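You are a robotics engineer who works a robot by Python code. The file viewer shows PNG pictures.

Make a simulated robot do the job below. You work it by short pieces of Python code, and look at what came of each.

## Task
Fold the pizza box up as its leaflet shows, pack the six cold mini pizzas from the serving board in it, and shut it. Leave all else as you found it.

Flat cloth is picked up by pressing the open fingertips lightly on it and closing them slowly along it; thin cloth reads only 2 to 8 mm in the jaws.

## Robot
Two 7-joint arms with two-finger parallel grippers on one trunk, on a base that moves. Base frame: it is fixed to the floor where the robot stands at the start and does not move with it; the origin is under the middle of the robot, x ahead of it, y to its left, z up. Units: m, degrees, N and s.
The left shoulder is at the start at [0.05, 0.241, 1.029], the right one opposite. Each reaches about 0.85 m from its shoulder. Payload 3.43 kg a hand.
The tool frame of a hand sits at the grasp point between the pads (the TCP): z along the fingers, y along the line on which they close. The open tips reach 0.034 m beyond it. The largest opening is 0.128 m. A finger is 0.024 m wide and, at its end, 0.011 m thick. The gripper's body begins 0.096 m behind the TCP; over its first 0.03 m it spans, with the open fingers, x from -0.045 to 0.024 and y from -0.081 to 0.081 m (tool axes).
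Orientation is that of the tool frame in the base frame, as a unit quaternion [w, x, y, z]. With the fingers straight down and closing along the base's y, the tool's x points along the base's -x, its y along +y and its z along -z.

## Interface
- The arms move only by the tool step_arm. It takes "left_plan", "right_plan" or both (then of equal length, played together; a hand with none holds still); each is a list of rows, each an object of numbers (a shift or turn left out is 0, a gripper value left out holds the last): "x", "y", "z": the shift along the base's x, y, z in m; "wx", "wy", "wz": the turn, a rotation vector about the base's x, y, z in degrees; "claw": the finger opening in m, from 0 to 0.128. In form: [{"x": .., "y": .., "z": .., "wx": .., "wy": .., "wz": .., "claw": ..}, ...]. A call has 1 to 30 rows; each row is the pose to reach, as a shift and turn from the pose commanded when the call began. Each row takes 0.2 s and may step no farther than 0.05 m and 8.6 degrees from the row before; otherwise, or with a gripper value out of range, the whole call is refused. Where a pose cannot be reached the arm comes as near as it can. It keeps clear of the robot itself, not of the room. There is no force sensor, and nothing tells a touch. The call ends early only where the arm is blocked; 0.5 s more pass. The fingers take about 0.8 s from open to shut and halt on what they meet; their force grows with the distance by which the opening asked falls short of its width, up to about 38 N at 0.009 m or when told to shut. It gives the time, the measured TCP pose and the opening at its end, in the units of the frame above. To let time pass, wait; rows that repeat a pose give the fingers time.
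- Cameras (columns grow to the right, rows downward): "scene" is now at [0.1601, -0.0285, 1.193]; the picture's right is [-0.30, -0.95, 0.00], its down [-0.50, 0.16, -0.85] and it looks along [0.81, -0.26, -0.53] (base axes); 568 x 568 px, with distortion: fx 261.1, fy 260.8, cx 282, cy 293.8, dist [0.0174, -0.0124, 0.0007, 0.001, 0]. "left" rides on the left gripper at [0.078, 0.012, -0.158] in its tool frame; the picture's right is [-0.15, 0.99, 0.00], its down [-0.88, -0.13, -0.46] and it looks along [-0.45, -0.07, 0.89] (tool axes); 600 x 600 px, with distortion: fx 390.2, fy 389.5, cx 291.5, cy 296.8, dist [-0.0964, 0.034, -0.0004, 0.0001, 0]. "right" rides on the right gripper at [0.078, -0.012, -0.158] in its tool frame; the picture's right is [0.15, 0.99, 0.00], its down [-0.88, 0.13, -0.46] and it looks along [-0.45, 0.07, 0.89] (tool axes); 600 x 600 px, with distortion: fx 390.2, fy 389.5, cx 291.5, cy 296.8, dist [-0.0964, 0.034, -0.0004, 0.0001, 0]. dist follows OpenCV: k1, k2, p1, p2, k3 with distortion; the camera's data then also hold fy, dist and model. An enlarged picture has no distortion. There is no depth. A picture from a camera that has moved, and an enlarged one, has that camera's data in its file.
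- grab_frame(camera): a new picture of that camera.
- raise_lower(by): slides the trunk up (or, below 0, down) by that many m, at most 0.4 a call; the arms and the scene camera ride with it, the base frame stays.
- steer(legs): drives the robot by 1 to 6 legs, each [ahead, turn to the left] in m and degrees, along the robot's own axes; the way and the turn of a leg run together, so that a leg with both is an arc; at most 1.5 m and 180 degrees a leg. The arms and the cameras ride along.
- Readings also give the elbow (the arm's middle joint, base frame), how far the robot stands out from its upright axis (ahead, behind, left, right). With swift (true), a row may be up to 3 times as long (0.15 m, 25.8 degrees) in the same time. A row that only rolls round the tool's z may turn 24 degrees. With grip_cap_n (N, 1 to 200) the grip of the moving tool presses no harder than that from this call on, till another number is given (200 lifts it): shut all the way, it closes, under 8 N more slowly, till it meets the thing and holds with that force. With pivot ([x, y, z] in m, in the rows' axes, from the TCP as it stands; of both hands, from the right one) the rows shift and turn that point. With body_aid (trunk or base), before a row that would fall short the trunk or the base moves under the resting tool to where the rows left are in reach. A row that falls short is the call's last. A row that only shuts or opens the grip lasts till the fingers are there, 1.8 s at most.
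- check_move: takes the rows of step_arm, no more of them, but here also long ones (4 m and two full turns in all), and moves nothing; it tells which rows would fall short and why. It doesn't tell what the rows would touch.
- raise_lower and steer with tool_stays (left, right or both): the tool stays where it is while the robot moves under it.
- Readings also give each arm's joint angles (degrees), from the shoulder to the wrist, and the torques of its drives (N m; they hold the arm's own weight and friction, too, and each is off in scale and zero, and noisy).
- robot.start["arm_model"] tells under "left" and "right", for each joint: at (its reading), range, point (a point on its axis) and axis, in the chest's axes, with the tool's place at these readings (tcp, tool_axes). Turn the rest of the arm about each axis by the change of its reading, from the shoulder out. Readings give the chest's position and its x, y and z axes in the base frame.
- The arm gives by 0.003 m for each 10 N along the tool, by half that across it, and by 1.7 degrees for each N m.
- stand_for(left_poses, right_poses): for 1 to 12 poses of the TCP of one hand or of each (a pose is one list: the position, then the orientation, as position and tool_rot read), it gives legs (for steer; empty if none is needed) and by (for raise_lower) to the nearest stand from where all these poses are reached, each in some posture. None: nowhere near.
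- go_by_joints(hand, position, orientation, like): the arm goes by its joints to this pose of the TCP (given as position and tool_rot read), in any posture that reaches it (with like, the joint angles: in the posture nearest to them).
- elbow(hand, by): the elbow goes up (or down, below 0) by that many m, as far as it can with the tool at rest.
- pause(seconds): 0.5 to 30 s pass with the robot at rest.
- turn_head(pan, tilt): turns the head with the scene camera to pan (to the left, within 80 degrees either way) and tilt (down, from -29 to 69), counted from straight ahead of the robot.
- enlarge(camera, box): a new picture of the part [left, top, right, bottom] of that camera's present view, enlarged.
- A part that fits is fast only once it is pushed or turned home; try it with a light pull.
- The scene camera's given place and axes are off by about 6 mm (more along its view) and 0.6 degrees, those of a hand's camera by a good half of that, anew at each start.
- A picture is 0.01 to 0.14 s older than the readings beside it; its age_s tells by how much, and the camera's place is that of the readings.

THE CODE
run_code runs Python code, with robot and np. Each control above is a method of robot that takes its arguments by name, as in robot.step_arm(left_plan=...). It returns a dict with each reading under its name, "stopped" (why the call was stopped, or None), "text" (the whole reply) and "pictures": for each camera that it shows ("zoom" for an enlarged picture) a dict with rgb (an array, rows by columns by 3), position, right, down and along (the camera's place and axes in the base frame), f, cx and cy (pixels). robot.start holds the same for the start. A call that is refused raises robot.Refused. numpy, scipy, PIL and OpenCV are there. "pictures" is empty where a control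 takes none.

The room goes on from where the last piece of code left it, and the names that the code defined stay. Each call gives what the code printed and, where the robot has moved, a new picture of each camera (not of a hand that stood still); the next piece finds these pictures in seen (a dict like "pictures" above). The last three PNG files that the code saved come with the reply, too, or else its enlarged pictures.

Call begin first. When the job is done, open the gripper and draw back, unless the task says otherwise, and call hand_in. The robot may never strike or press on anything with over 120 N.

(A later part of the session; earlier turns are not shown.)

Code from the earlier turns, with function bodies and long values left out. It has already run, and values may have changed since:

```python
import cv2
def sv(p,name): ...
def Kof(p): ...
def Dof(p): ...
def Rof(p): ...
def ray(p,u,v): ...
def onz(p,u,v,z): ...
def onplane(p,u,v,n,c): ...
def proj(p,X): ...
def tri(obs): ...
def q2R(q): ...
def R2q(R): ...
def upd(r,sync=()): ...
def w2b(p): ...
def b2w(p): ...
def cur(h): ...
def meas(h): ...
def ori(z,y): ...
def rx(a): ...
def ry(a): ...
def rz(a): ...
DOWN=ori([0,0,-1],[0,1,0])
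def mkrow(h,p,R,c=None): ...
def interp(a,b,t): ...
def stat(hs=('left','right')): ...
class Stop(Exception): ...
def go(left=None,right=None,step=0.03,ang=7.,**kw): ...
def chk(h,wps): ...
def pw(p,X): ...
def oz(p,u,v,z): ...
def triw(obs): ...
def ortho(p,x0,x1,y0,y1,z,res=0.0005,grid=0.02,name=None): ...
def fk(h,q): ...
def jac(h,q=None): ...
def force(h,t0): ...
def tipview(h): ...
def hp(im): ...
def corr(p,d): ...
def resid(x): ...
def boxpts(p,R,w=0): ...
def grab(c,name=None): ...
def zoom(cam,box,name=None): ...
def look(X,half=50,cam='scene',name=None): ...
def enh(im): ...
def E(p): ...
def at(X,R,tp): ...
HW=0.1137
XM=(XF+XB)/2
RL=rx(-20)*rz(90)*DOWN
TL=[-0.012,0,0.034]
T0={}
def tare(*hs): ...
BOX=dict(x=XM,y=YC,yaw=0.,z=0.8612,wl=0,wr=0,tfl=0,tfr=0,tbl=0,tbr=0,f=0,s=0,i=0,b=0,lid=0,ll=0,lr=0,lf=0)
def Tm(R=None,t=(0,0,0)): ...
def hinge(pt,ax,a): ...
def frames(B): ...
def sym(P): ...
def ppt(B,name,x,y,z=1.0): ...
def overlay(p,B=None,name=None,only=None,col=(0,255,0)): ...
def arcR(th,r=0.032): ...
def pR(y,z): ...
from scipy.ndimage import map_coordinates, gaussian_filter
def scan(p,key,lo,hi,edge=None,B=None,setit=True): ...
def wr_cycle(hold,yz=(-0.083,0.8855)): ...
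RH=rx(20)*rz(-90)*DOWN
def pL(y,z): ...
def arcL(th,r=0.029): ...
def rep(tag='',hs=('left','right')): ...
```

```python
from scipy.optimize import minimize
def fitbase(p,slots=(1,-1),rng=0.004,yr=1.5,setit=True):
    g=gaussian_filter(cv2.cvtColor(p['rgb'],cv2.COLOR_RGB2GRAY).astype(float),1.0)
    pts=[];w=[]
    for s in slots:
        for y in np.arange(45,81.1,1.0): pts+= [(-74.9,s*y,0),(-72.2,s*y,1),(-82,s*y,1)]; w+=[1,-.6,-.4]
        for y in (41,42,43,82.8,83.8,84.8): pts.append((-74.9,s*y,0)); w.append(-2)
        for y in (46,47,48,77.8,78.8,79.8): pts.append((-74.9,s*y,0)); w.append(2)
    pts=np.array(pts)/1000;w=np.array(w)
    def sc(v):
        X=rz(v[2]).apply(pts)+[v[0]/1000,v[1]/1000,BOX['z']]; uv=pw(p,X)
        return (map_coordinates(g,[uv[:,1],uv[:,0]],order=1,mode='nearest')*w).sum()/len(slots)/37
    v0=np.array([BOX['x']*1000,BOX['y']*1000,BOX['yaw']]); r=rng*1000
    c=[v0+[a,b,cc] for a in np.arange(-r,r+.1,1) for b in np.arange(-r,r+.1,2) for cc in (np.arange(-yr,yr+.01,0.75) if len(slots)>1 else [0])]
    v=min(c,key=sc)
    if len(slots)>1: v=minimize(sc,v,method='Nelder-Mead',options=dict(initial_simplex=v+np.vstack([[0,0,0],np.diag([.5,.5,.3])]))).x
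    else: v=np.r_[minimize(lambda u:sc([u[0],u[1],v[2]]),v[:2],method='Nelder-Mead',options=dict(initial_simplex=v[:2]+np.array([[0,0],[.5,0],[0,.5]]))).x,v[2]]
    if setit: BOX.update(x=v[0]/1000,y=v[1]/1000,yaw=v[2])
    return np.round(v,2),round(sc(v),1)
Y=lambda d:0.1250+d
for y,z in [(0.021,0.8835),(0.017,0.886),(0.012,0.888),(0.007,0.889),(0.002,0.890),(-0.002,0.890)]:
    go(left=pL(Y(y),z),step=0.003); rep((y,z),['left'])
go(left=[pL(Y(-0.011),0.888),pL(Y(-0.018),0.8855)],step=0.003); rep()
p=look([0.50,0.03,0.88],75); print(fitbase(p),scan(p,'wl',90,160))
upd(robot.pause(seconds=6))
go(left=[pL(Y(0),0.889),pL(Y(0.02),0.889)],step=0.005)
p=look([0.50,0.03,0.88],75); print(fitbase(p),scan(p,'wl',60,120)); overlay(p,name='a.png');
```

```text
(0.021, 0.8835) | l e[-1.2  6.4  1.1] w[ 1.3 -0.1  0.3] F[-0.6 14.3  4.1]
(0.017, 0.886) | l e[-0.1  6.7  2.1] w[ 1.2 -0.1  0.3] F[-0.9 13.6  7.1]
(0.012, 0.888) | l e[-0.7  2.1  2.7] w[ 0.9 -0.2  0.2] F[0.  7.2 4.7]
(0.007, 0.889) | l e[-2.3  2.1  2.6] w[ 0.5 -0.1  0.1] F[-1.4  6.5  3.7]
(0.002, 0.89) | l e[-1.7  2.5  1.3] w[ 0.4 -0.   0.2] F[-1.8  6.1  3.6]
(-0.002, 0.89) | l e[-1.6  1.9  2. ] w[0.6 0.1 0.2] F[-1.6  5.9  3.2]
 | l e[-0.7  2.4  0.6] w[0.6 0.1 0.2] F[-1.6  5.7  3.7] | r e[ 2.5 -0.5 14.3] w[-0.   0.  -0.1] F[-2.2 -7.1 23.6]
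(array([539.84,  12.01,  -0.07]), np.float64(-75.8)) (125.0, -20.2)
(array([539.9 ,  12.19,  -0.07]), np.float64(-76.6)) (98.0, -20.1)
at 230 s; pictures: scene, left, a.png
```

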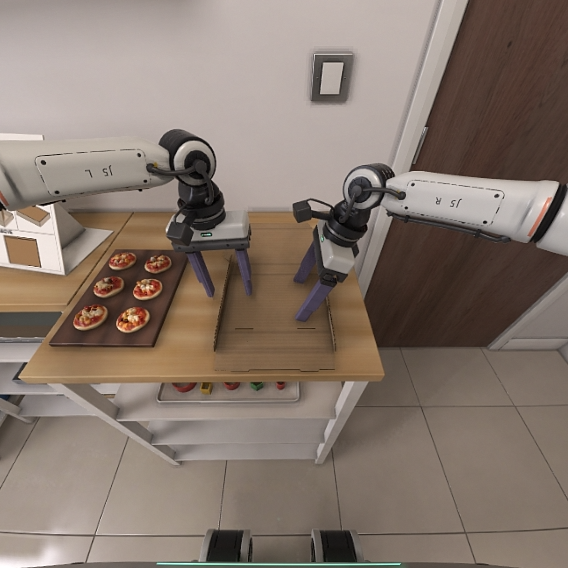

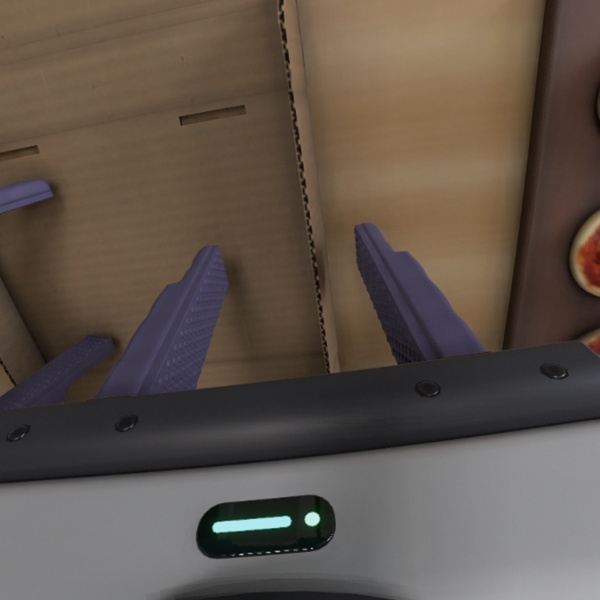

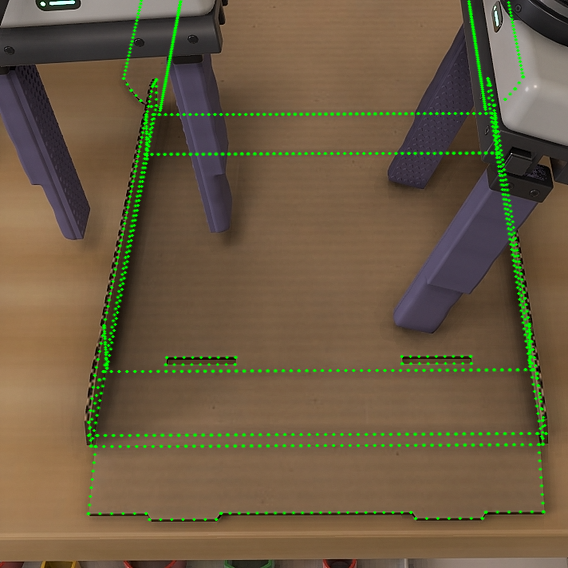

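```python
def wallpt(s,ang,side,h=0.028):
    # point on the wall's face (side=+1 outer, -1 inner) at height h above the hinge
    t=np.radians(ang); return BOX['y']+s*(HW+h/np.tan(t)+side*0.0011/np.sin(t)), BOX['z']+h
def pLi(y,z): return (at([XM,y,z],DOWN,[0,-0.035,0.034]),DOWN)
def wl_out(ang,hold):
    y,z=wallpt(1,ang,-1); go(left=[pLi(0.108,z),pLi(y+0.001,z)],step=0.005); rep(hs=['left'])
    a=scan(look([0.50,0.10,0.88],50),'wl',45,120); upd(robot.pause(seconds=hold))
    go(left=pLi(0.108,z),step=0.006); print(ang,a,scan(look([0.50,0.10,0.88],50,name='a.png'),'wl',60,120))
wl_out(72,6)
```

```text
| l e[-1.6 -1.9  0.3] w[-0.4 -0.3 -0.1] F[-1.6 -1.7  0.3]
72 (74.5, -13.8) (83.5, -25.8)
at 240 s; pictures: scene, left, a.png
```

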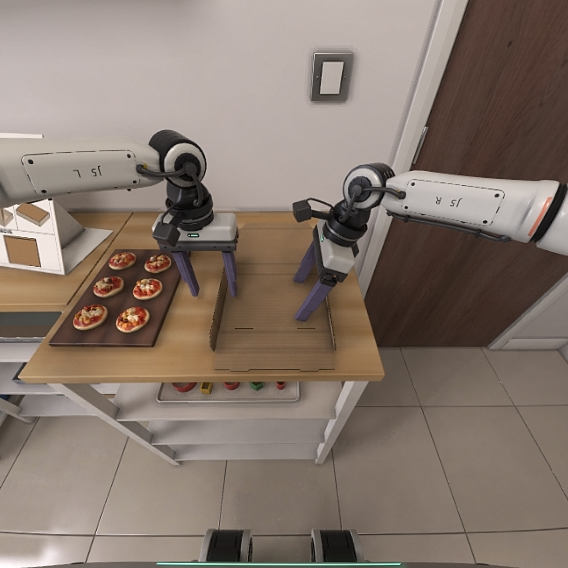

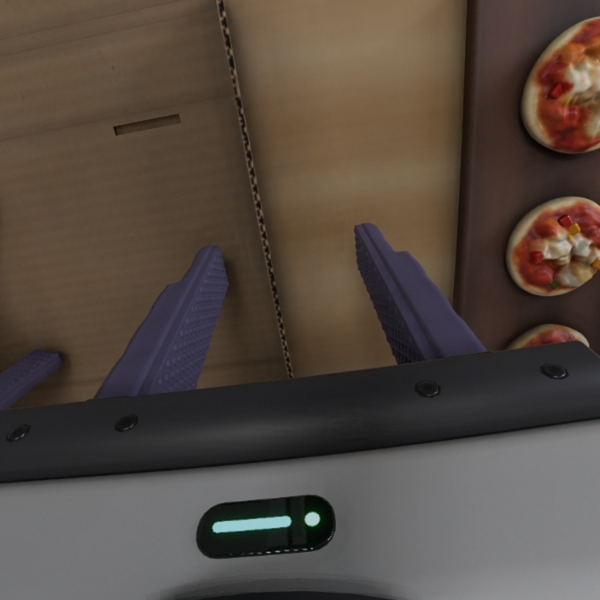

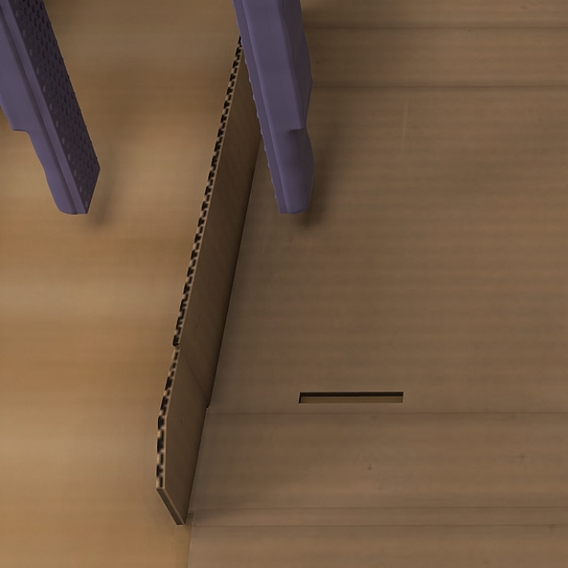

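```python
def pLo(y,z): return (at([XM,y,z],DOWN,[0,0.035,0.034]),DOWN)
def wl_in(ang,hold):
    y,z=wallpt(1,ang,1); go(left=[pLo(0.14,z),pLo(y-0.0015,z)],step=0.006); rep(hs=['left'])
    a=scan(look([0.50,0.10,0.88],50),'wl',85,140); upd(robot.pause(seconds=hold))
    go(left=pLo(0.145,z),step=0.006); b=scan(look([0.50,0.10,0.88],50,name='a.png'),'wl',60,120); print(ang,a,b); return b[0]
for ang in (104,110,114,117):
    if wl_in(ang,5)>=89.5: break
```

```text
| l e[-2.   0.4  1.5] w[ 0.  -0.3  0.2] F[-0.4  2.6 -0.3]
104 (107.5, -20.7) (94.0, -24.5)
at 249 s; pictures: scene, left, a.png
```

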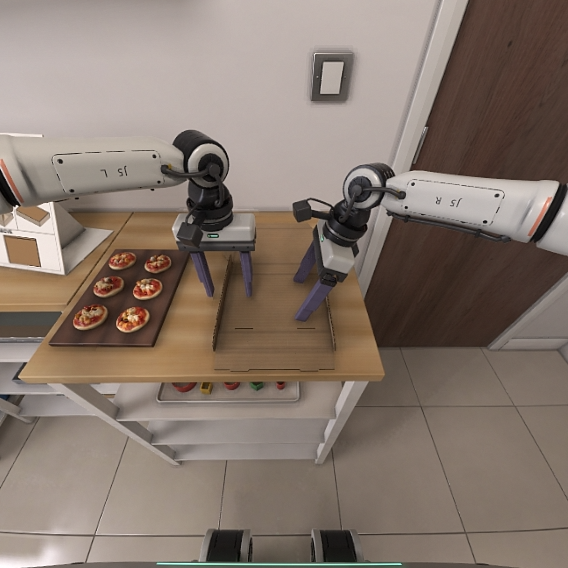

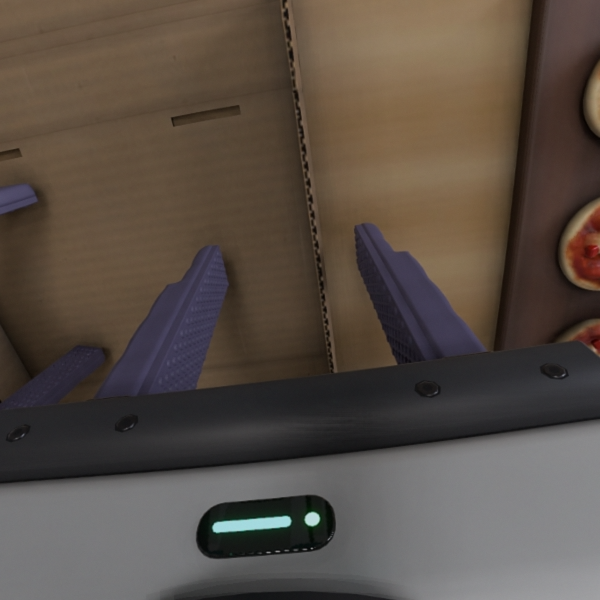

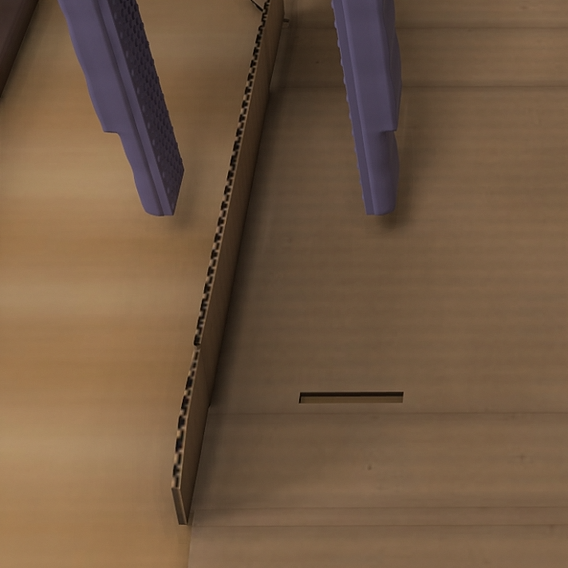

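```python
wl_out(84,0.5)
def bw(x,y,z): # box mm (z above hinge plane) -> W
    return np.array([BOX['x'],BOX['y'],BOX['z']])+rz(BOX['yaw']).apply(np.array([x,y,z])/1000.)
def tabpose(fb,s,a,gap=0.,rc=32,h=10,R=DOWN):
    # fb=-1 front, +1 back ; s=+1 left
    a=np.radians(a); t=np.array([fb*np.cos(a),-s*np.sin(a)]); n=np.array([fb*np.sin(a),s*np.cos(a)])
    M=R.as_matrix(); sup=11.5*abs(n@M[:2,0])+10.5*abs(n@M[:2,1])
    c=np.array([fb*80.75,s*113.7])+rc*t+(1+sup+gap)*n
    return (at(bw(c[0],c[1],h),R,[0,0,0.034]),R)
go(left=(cur('left')[0]+[0,0,0.035],None),right=(at([XM,-0.050,0.855],RH,TL),RH),step=0.012)
go(left=tabpose(-1,1,0,8,h=55)+(0.0,))
go(left=tabpose(-1,1,0,8),step=0.012); tare('left')
go(left=[tabpose(-1,1,a) for a in range(0,61,10)],step=0.008); rep()
BOX['tfl']=60
overlay(look([0.46,0.10,0.88],40),name='a.png');
```

```text
| l e[-2.4 -0.6  0.8] w[-0.1 -0.3  0.2] F[ 0.1 -0.5 -0.8]
84 (85.5, -12.8) (85.0, -24.8)
 | l e[-0.3 -2.2  0.1] w[0.1 0.1 0. ] F[-0.4 -0.4 -0.8] | r e[2.6 0.4 8.4] w[ 0.1  0.  -0.1] F[ 1.4 -2.1 12.5]
at 259 s; pictures: scene, left, a.png
```

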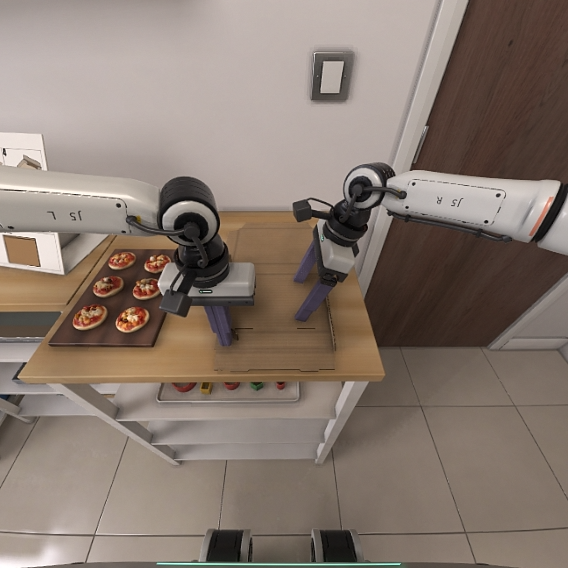

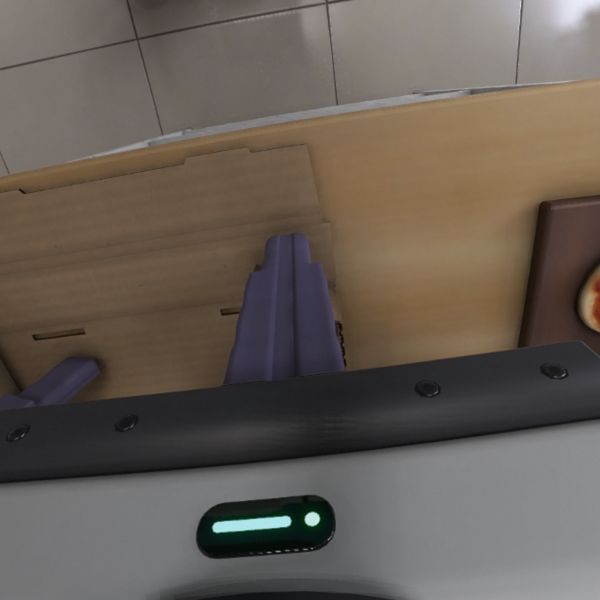

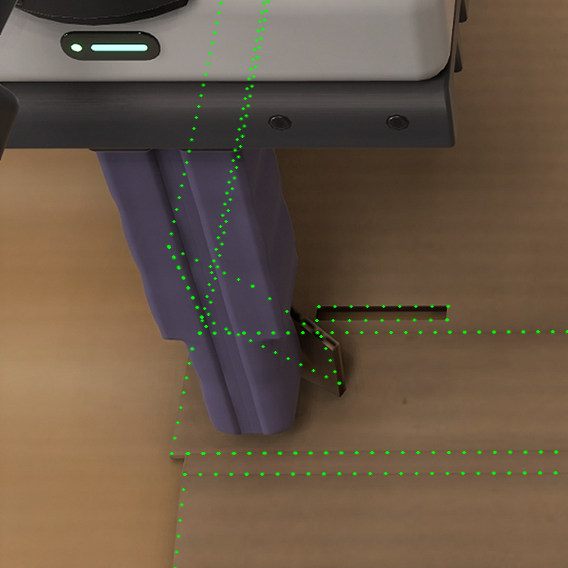

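```python
go(left=[tabpose(-1,1,a) for a in (70,80,90,100,110,120,127)],step=0.008); rep()
upd(robot.pause(seconds=6))
go(left=[tabpose(-1,1,a) for a in (110,90,70)],step=0.01)
go(left=tabpose(-1,1,70,h=60),step=0.02)
go(left=(at(bw(30,150,70),DOWN,[0,0,0.034]),DOWN))
p=look([0.48,0.09,0.88],40); print(scan(p,'wl',70,110),scan(p,'tfl',60,130)); overlay(p,name='a.png');
```

```text
| l e[-1.8 -0.9  0.9] w[0. 0. 0.] F[-0.3 -2.7 -2.6] | r e[2.6 0.4 8.5] w[ 0.2  0.  -0.1] F[ 0.4 -2.7 13.4]
(89.0, -27.8) (95.0, -19.1)
at 272 s; pictures: scene, left, a.png
```

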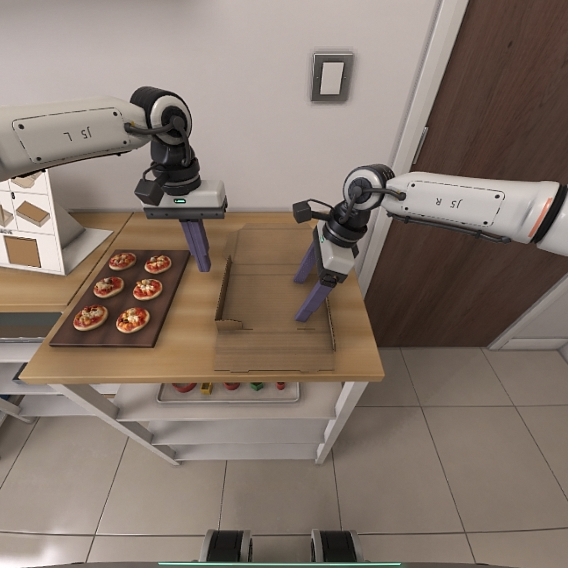

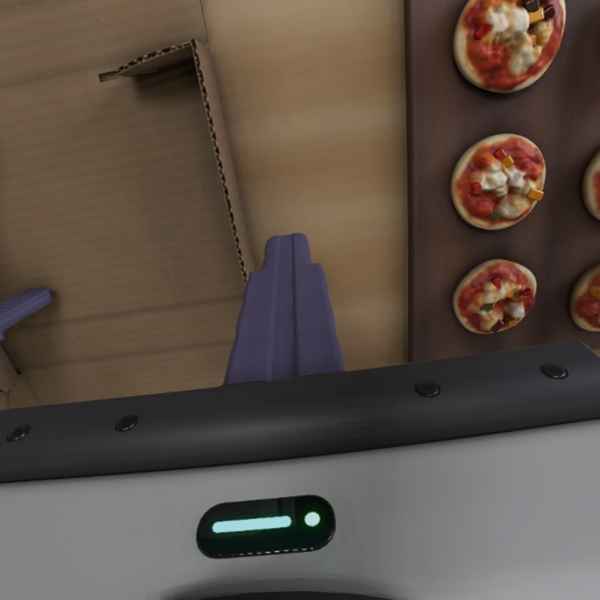

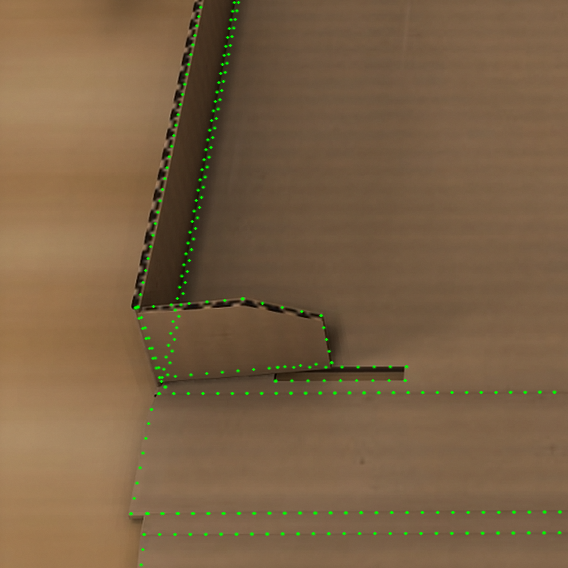

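```python
def foldtab(h,fb,s,peak=126,hold=6):
    g=lambda w,**k: go(**{h:w},**k)
    g(tabpose(fb,s,0,9,h=60)+(0.0,)); g(tabpose(fb,s,0,9),step=0.012)
    g([tabpose(fb,s,a) for a in list(range(0,121,10))+[peak]],step=0.008)
    upd(robot.pause(seconds=hold))
    g([tabpose(fb,s,a) for a in (110,90,70)],step=0.01); g(tabpose(fb,s,70,h=65),step=0.02)
foldtab('left',1,1,125)
go(left=(at(bw(30,170,80),DOWN,[0,0,0.034]),DOWN))
p=look([0.60,0.09,0.88],40); print(scan(p,'wl',70,110),scan(p,'tbl',60,130)); overlay(p,name='a.png');
```

```text
time_s: 275.3
left_position: [0.8478, -0.316, 0.9062]
left_tool_rot: [-0.001, 0.746, 0.666, -0.001]
left_width: 0.0
left_joint angles: [88.5, -7.1, -102.2, 6.5, -78.1, 87.2, -166.5]
left_joint torques: [18.09, -1.02, 1.26, -0.22, 0.32, 0.34, -0.08]
left_elbow: [0.9336, -0.0289, 1.1525]
left hand out of reach, approached as far as the arm can: row 4 (row 4: the arm is stretched; short by 0.005 m and 0.0 degrees)
right_position: [0.6797, -0.1837, 0.8987]
right_tool_rot: [0.01, 0.983, -0.057, 0.174]
right_width: 0.0996
right_joint angles: [89.7, 24.7, -98.0, 76.8, -75.0, 66.5, -41.7]
right_joint torques: [11.16, -1.09, 2.1, 0.87, -0.07, 0.02, -0.05]
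right_elbow: [0.4034, 0.0487, 1.1582]
left joints allow a turn about the tool's z of: [10.0, -340.0]
trunk travel left (down, up): [-0.338, 0.063]
robot x, y, heading: [0.7907, 0.3465, -96.6]
stands out: [0.695, 0.28, 0.298, 0.419]
chest position: [0.7898, 0.3467, 1.1657]
chest axes: [[-0.1144, -0.9934, 0.0008], [0.9934, -0.1144, -0.0002], [0.0003, 0.0008, 1.0]]
head pan, tilt: [0.1, 48.1]
Traceback (most recent call last):
  File "code36", line 7, in <module>
    foldtab('left',1,1,125)
    ~~~~~~~^^^^^^^^^^^^^^^^
  File "code36", line 4, in foldtab
    g([tabpose(fb,s,a) for a in list(range(0,121,10))+[peak]],step=0.008)
    ~^^^^^^^^^^^^^^^^^^^^^^^^^^^^^^^^^^^^^^^^^^^^^^^^^^^^^^^^^^^^^^^^^^^^
  File "code36", line 2, in <lambda>
    g=lambda w,**k: go(**{h:w},**k)
                    ~~^^^^^^^^^^^^^
  File "code7", line 58, in go
    print(r['text']); upd(r,tuple(W)); raise Stop(r['stopped'])
                                       ^^^^^^^^^^^^^^^^^^^^^^^^
Stop: None
at 275 s; pictures: scene, left
```

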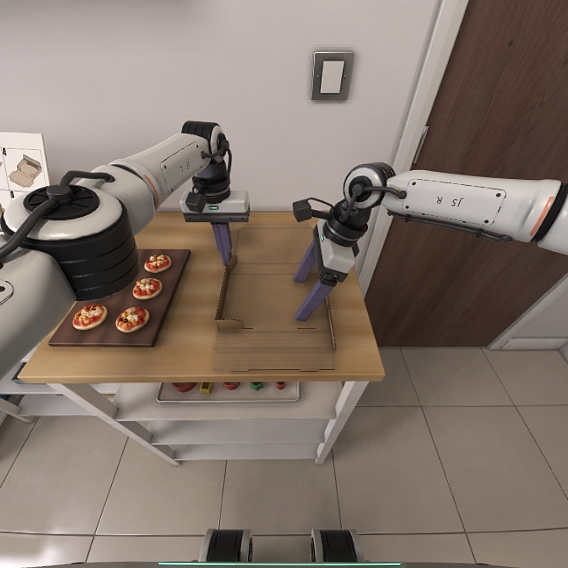

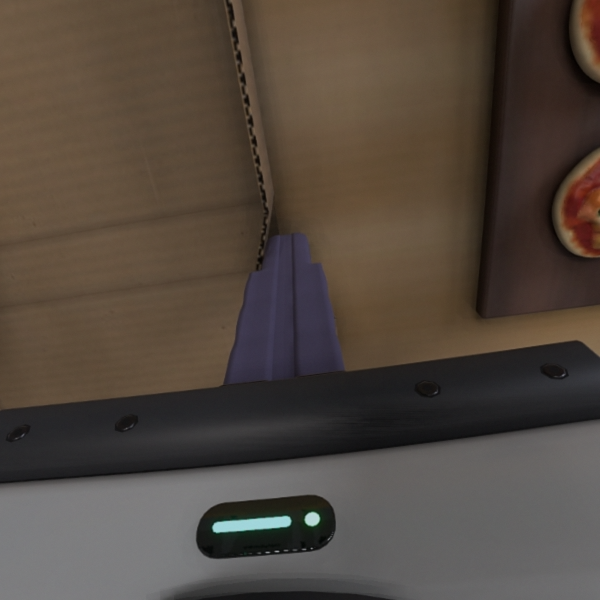

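```python
go(left=[tabpose(1,1,0,9),tabpose(1,1,0,9,h=70)],step=0.012)
go(left=(at(bw(-30,170,90),DOWN,[0,0,0.034]),DOWN),right=(at([XM,-0.050,0.875],RH,TL),RH))
go(right=(at([XM-0.04,-0.050,0.94],RH,TL),RH))
r=upd(robot.steer(legs=[[0.08,0]]),('left','right')); print(r['text'])
r=upd(robot.turn_head(pan=0,tilt=52))
p=look([0.52,0.01,0.88],100); print(fitbase(p),scan(p,'wl',70,110),scan(p,'wr',70,110)); overlay(p,name='a.png'); stat()
```

```text
time_s: 281.1
left_position: [0.9061, -0.2606, 0.9866]
left_tool_rot: [0.001, 0.746, 0.666, 0.002]
left_width: 0.0
left_joint angles: [103.9, 35.3, -100.5, 87.9, -78.7, 88.2, -128.7]
left_joint torques: [14.55, -0.52, 6.22, -1.18, 0.11, 0.21, -0.17]
left_elbow: [1.1491, -0.0871, 1.2298]
right_position: [0.6763, -0.2194, 0.9765]
right_tool_rot: [0.008, 0.983, -0.054, 0.173]
right_width: 0.0997
right_joint angles: [97.6, 29.9, -94.9, 89.8, -72.9, 71.9, -32.4]
right_joint torques: [16.29, -0.13, 6.83, -0.89, 0.18, -0.45, 0.03]
right_elbow: [0.3722, -0.0122, 1.2045]
trunk travel left (down, up): [-0.339, 0.062]
robot x, y, heading: [0.7818, 0.2647, -96.3]
stands out: [0.563, 0.28, 0.472, 0.442]
chest position: [0.7827, 0.2666, 1.1689]
chest axes: [[-0.1126, -0.9936, -0.0004], [0.9936, -0.1126, 0.0], [0.0, -0.0004, 1.0]]
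head pan, tilt: [0.1, 48.1]
(array([538.72,  13.08,   0.08]), np.float64(-53.5)) (91.5, -18.3) (99.0, -16.2)
left p [0.5908 0.1836 0.9869] err mm [0.2 0.1 0.3] rot err [-0.1  0.1  0.2] z [-0.  0. -1.] y [-0.  1.  0.] w 0.0 q [103.9, 35.4, -100.5, 87.9, -78.7, 88.2, -128.7]
right p [ 0.576  -0.0496  0.9768] err mm [ 0.3 -0.1  0.3] rot err [ 0.  -0.1 -0. ] z [-0.    0.34 -0.94] y [ 1.  0. -0.] w 0.0997 q [97.6, 30.0, -94.9, 89.8, -72.9, 71.9, -32.4]
at 282 s; pictures: scene, right, left, a.png
```

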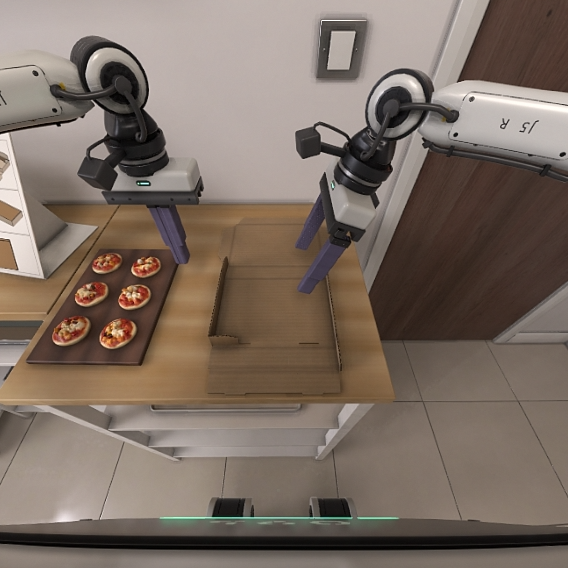

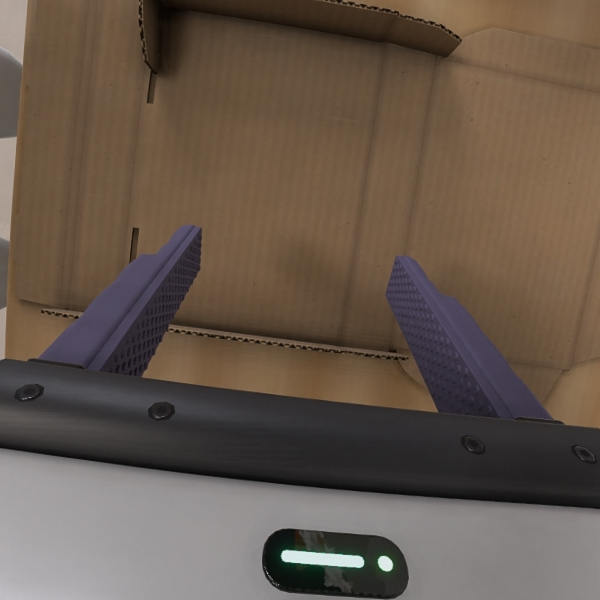

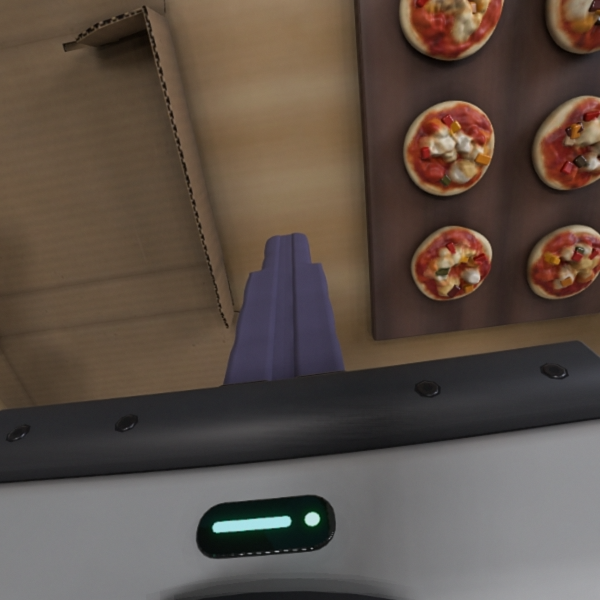

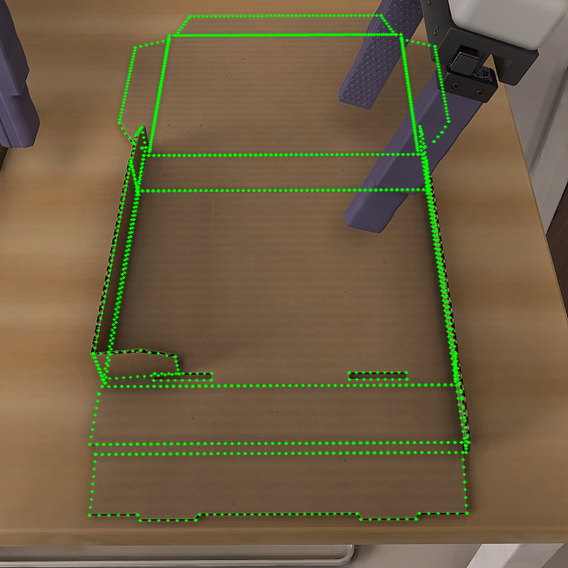

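```python
go(right=(at([0.53,-0.050,0.875],RH,TL),RH)); go(right=(at([0.53,-0.050,0.856],RH,TL),RH),step=0.005)
foldtab('left',1,1,125)
go(left=(at(bw(30,180,80),DOWN,[0,0,0.034]),DOWN))
p=look([0.60,0.09,0.88],40); print(scan(p,'wl',70,110),scan(p,'tbl',60,130)); overlay(p,name='a.png');
```

```text
(90.0, -28.0) (96.5, -20.3)
at 300 s; pictures: scene, right, left, a.png
```

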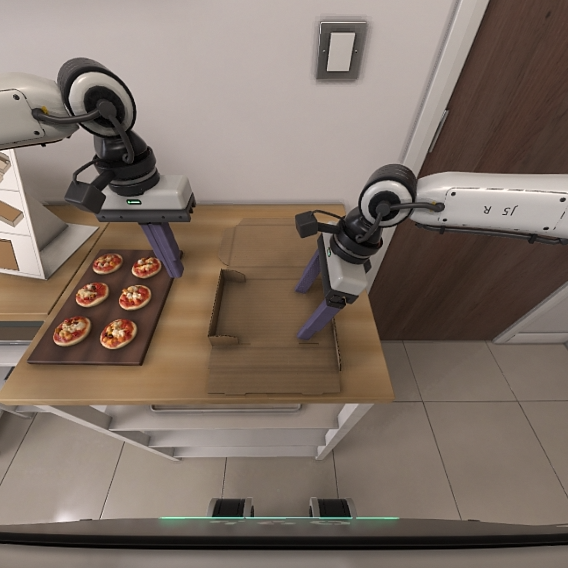

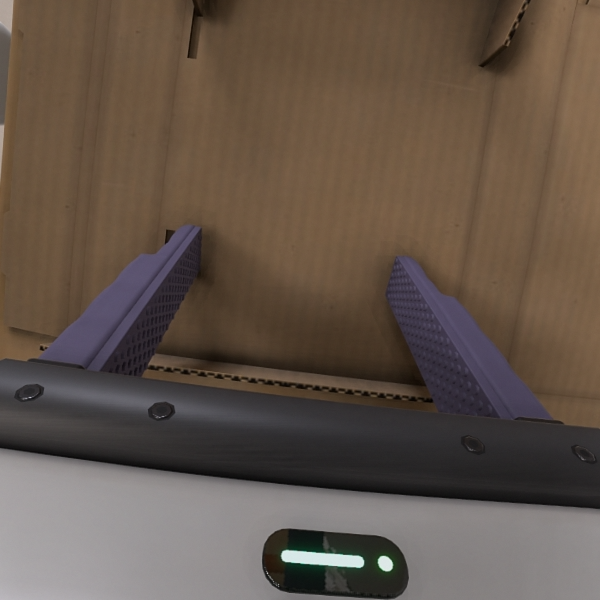

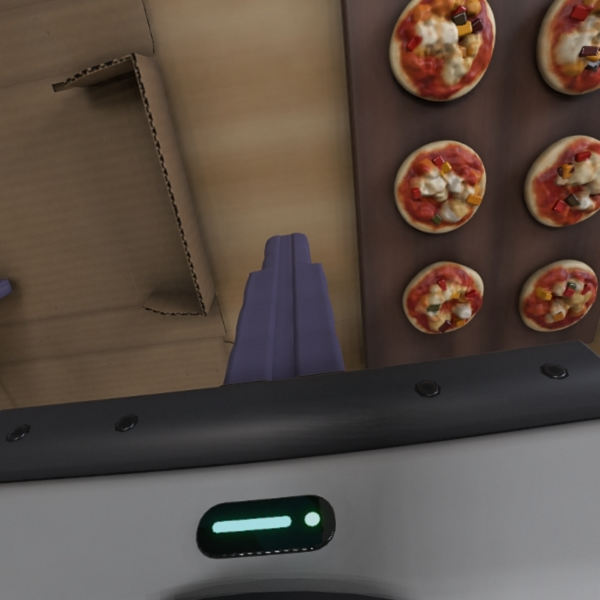

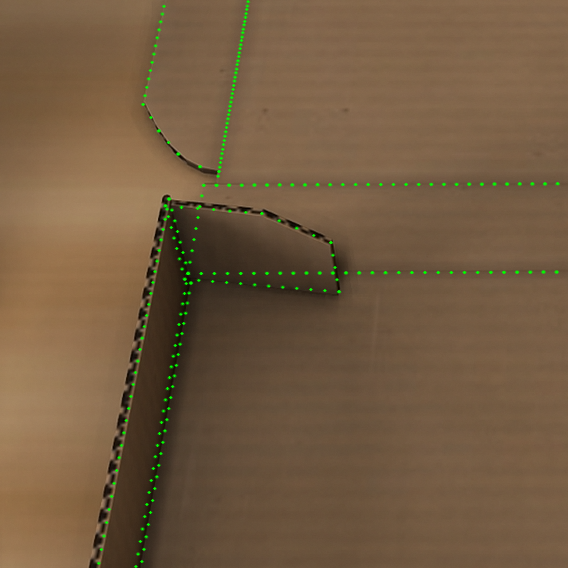

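```python
go(right=(at([0.53,-0.050,0.93],RH,TL),RH),step=0.015)
def tipat(x,y,h,R=DOWN): return (at(bw(x,y,h),R,[0,0,0.034]),R)
go(right=tipat(0,-90,70)+(0.0,))
go(left=(at([0.535,0.065,0.94],RL,TL),RL,0.09))
go(left=(at([0.535,0.065,0.872],RL,TL),RL),right=tipat(0,-90,25),step=0.015)
go(left=(at([0.535,0.065,0.856],RL,TL),RL),step=0.005)
go(right=tipat(0,-104,25),step=0.003); go(right=tipat(0,-90,25),step=0.005); go(right=tipat(0,-90,65))
p=look([0.50,-0.08,0.88],50); print(fitbase(p,slots=(-1,)),scan(p,'wr',70,110))
foldtab('right',-1,-1,124)
foldtab('right',1,-1,123)
go(right=tipat(0,-200,100))
p=look([0.53,-0.07,0.88],60); print(fitbase(p,slots=(-1,),setit=False),scan(p,'wr',70,110),scan(p,'tfr',60,130),scan(p,'tbr',60,130)); overlay(p,name='a.png');
```

```text
(array([538.83,  12.84,   0.08]), np.float64(-87.7)) (88.5, -27.2)
(array([537.04,  18.03,   0.08]), np.float64(-75.1)) (97.5, -31.5) (70.5, -9.5) (93.0, -13.4)
at 348 s; pictures: scene, right, left, a.png
```

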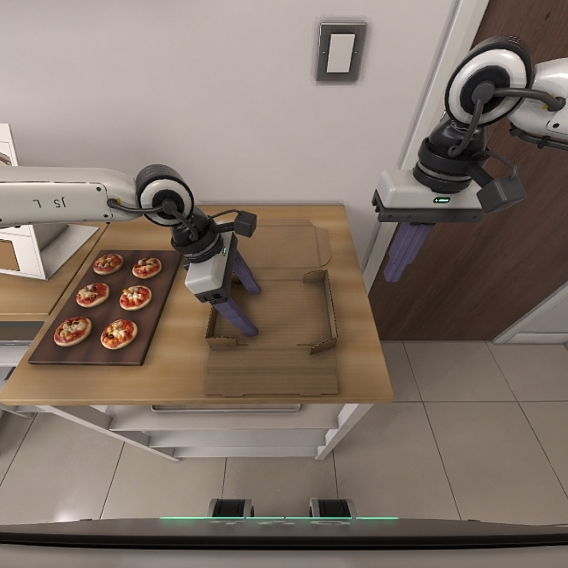

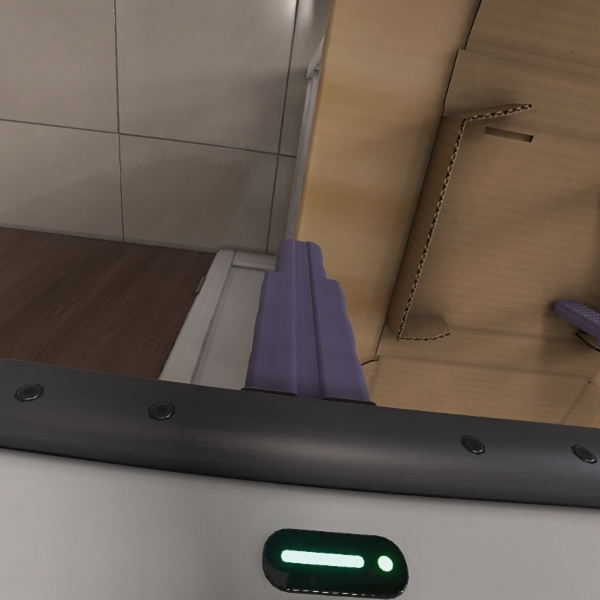

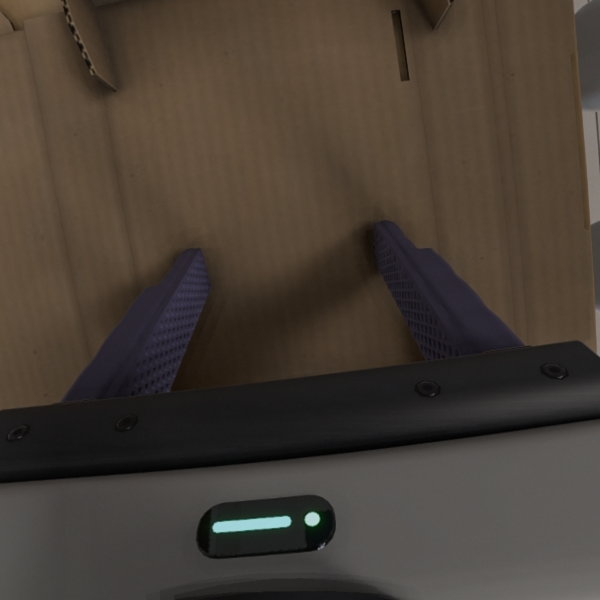

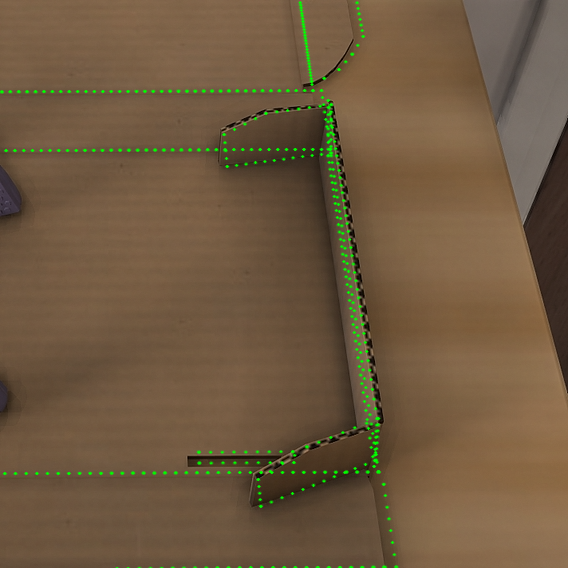

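```python
stat()
BOX.update(x=0.537,y=0.018)
EDGEPTS=[('i',(-164.5,-42),(-164.5,42)),('i',(-164.5,83),(-164.5,106)),('i',(-164.5,-83),(-164.5,-106)),('i',(-167.6,49),(-167.6,77)),('i',(-167.6,-49),(-167.6,-77))]
p=look([0.52,0.01,0.88],100); print(fitbase(p),scan(p,'wl',70,110),scan(p,'wr',70,110),scan(p,'tfr',50,130),scan(p,'tbr',60,130),scan(p,'tfl',50,130),scan(p,'tbl',60,130)); overlay(p,name='a.png')
overlay(grab('right'),name='b.png');
```

```text
left p [0.534  0.0667 0.8987] err mm [-1.   1.3  6.6] rot err [ 0.  -0.  -0.2] z [-0.   -0.34 -0.94] y [-1.  0. -0.] w 0.0895 q [95.6, 34.8, -106.5, 101.1, -78.2, 58.3, -28.7]
right p [ 0.5389 -0.1881  0.9969] err mm [-0.3 -0.9  1.7] rot err [ 0.3 -0.3 -0.2] z [ 0.01  0.01 -1.  ] y [0.   1.   0.01] w 0.0001 q [101.6, 42.8, -94.0, 101.7, -80.9, 91.6, -121.0]
(array([537.01,  17.83,   0.12]), np.float64(-45.7)) (108.0, -9.0) (90.0, -24.7) (71.5, -7.4) (95.5, -8.1) (112.5, -3.4) (85.0, -2.2)
at 348 s; pictures: a.png, b.png
```

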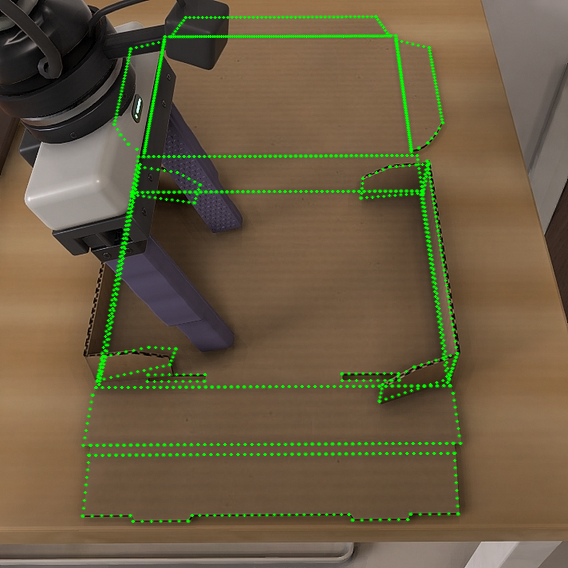

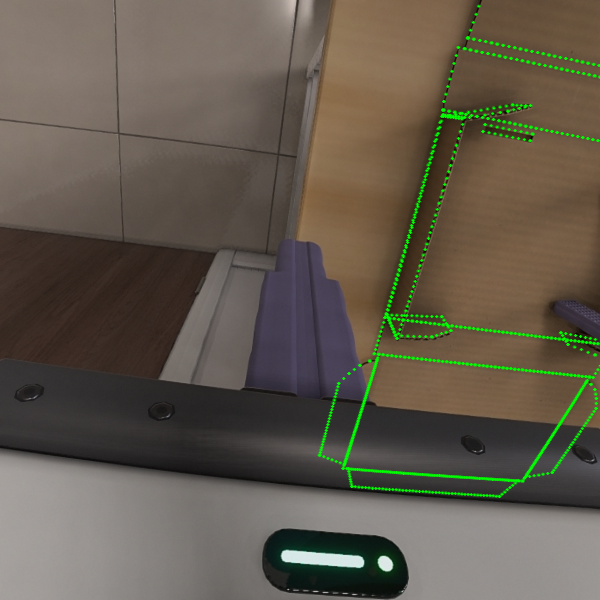

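```python
BOX.update(wl=90,tfl=95,tbl=96)
go(right=tabpose(-1,-1,55,2,h=60)); go(right=tabpose(-1,-1,55,2),step=0.012); tare()
for a in (70,80,90,100,110,118,125):
    go(right=tabpose(-1,-1,a),step=0.008); rep(a,['right'])
    F=force('right',T0['right'])
    if np.linalg.norm(F)>8: break
BOX['tfr']=a
overlay(look([0.47,-0.06,0.88],45),name='a.png');
```

```text
70 | r e[0.8 0.6 0.7] w[ 0.2 -0.2 -0.2] F[-0.3 -0.8 -0.5]
80 | r e[0.3 0.4 2.8] w[ 0.3  0.  -0.1] F[ 0.7 -0.9 -3. ]
90 | r e[ 0.3  1.1 -0.7] w[ 0.3  0.  -0.1] F[ 0.2 -0.8 -1.5]
100 | r e[1.9 1.2 0. ] w[ 0.2 -0.1 -0.1] F[-0.6  1.2 -4.4]
110 | r e[1.3 0.9 1.1] w[ 0.2 -0.1 -0.1] F[-0.8 -1.3 -2. ]
118 | r e[2.1 0.6 0.5] w[ 0.2 -0.1 -0.1] F[-0.9 -1.4 -2.1]
125 | r e[0.4 0.3 2.6] w[ 0.3  0.  -0.1] F[-1.4 -0.6 -2.5]
at 355 s; pictures: scene, right, a.png
```

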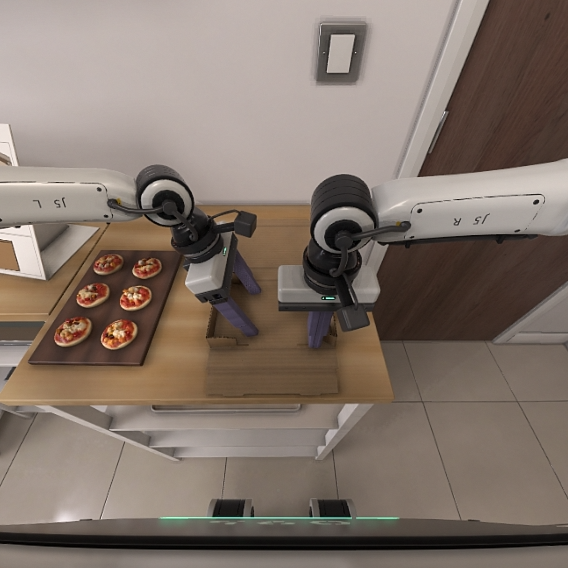

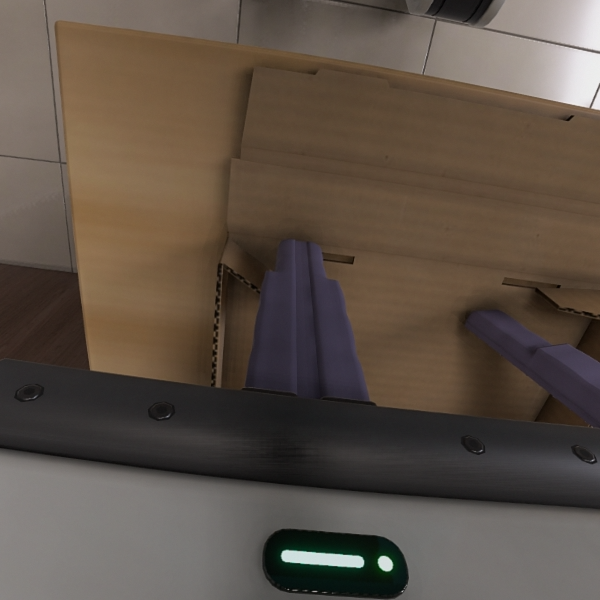

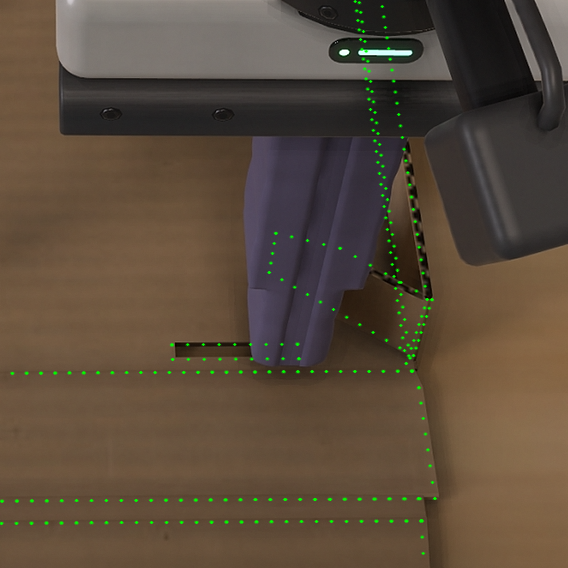

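```python
upd(robot.pause(seconds=6))
go(right=[tabpose(-1,-1,a) for a in (110,90,70)],step=0.01); go(right=tabpose(-1,-1,70,h=65),step=0.02)
go(right=tipat(0,-200,100),left=(at([0.535,0.065,0.94],RL,TL),RL))
go(left=(at([0.535,0.2,0.98],RL,TL),RL))
def survey(name='a.png'):
    p=look([0.50,0.018,0.88],90); a=fitbase(p)
    pl=look(bw(-10,90,20),58); pr=look(bw(-10,-90,20),58)
    print(a,'wl',scan(pl,'wl',70,110),'wr',scan(pr,'wr',70,110),'tfl',scan(pl,'tfl',60,120),'tfr',scan(pr,'tfr',60,120),'tbl',scan(pl,'tbl',60,120),'tbr',scan(pr,'tbr',60,120))
    sv(np.hstack([overlay(pl),overlay(pr)]),name)
survey()
```

```text
(array([537.72,  17.72,   0.14]), np.float64(-42.4)) wl (90.0, -25.7) wr (92.0, -31.0) tfl (96.0, -15.4) tfr (96.5, -15.9) tbl (97.5, -19.8) tbr (94.0, -16.8)
at 367 s; pictures: scene, right, left, a.png
```

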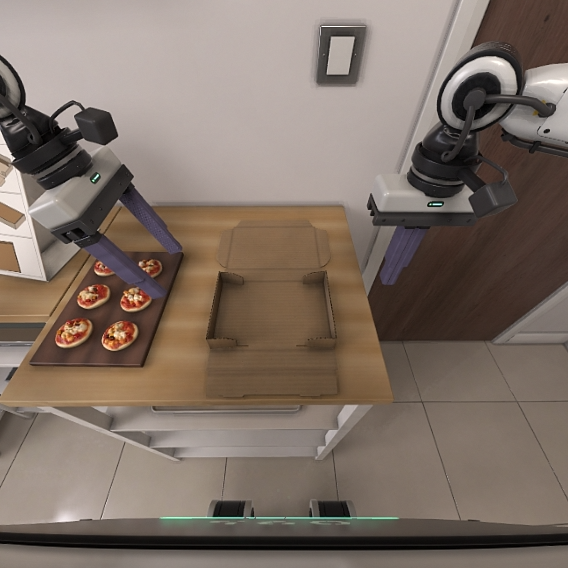

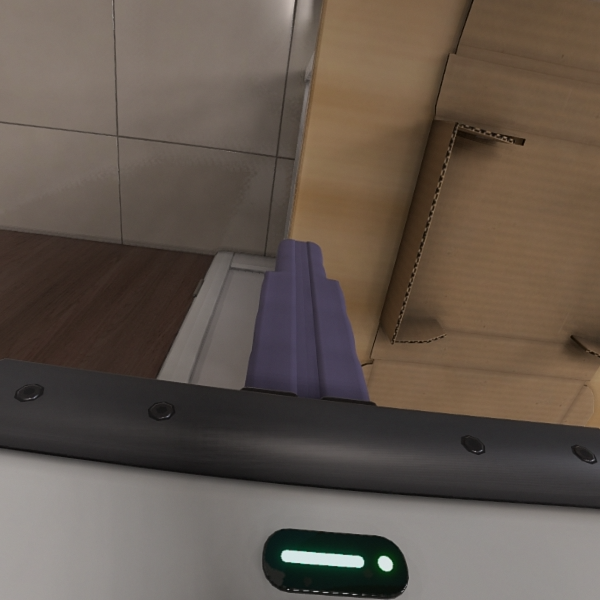

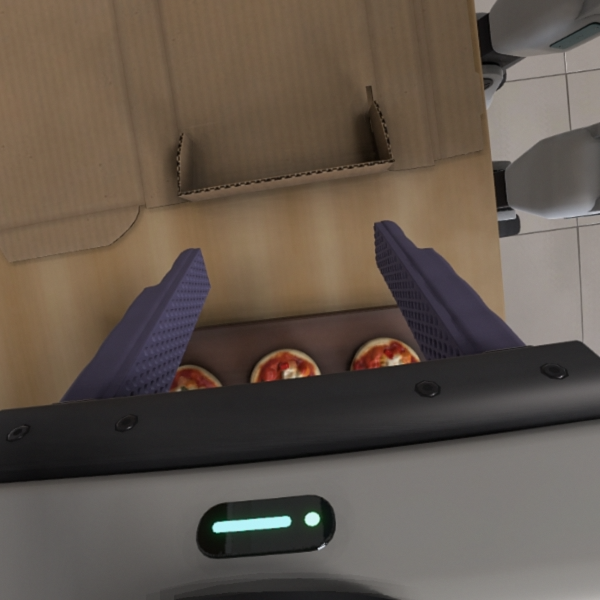

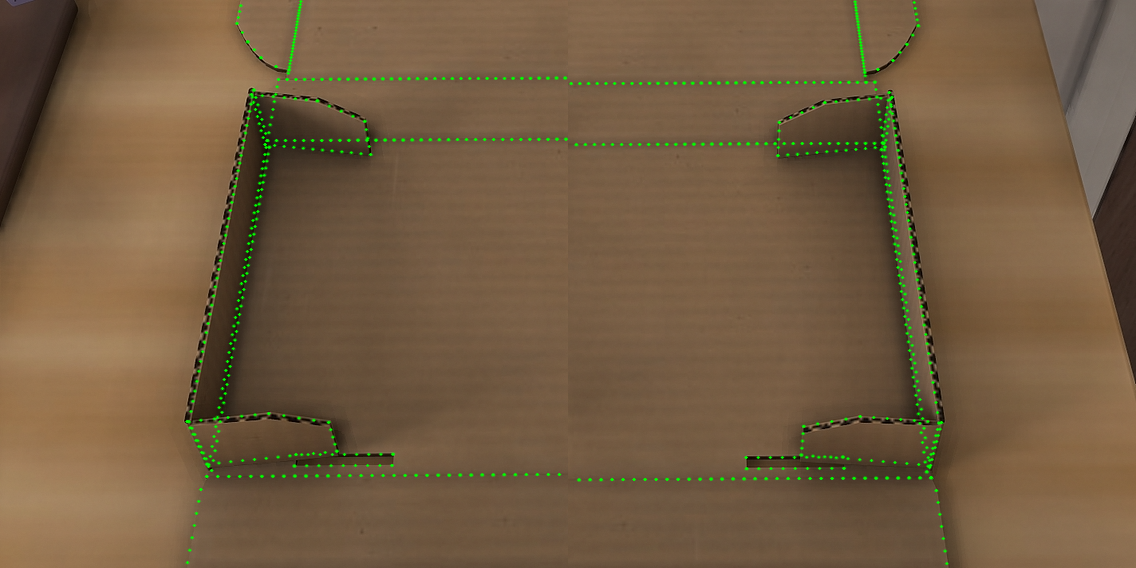

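```python
def holdL(x,y,z): 
    X=bw(x,y,0); X[2]=z; return (at(X,RL,TL),RL)
go(left=holdL(20,45,0.94)+(0.06,)); go(left=holdL(20,45,0.870),step=0.015); tare()
go(left=holdL(20,45,0.858),step=0.004); rep(hs=['left'])
go(left=holdL(-6,45,0.858),step=0.003); rep(hs=['left'])
go(left=holdL(-6,45,0.868),step=0.003)
BOX['x']-=0.024
p=look([0.47,0.018,0.88],100); print(fitbase(p,rng=0.006)); overlay(p,name='a.png');
```

```text
| l e[-1.6  1.9  4.9] w[ 0.  -0.2  0.1] F[-2.2  3.2 10.1]
 | l e[3.3 1.8 4.6] w[-0.1 -0.3  0.1] F[3.2 1.9 9.3]
(array([519.54,  15.62,   0.55]), np.float64(-35.7))
at 374 s; pictures: scene, left, a.png
```

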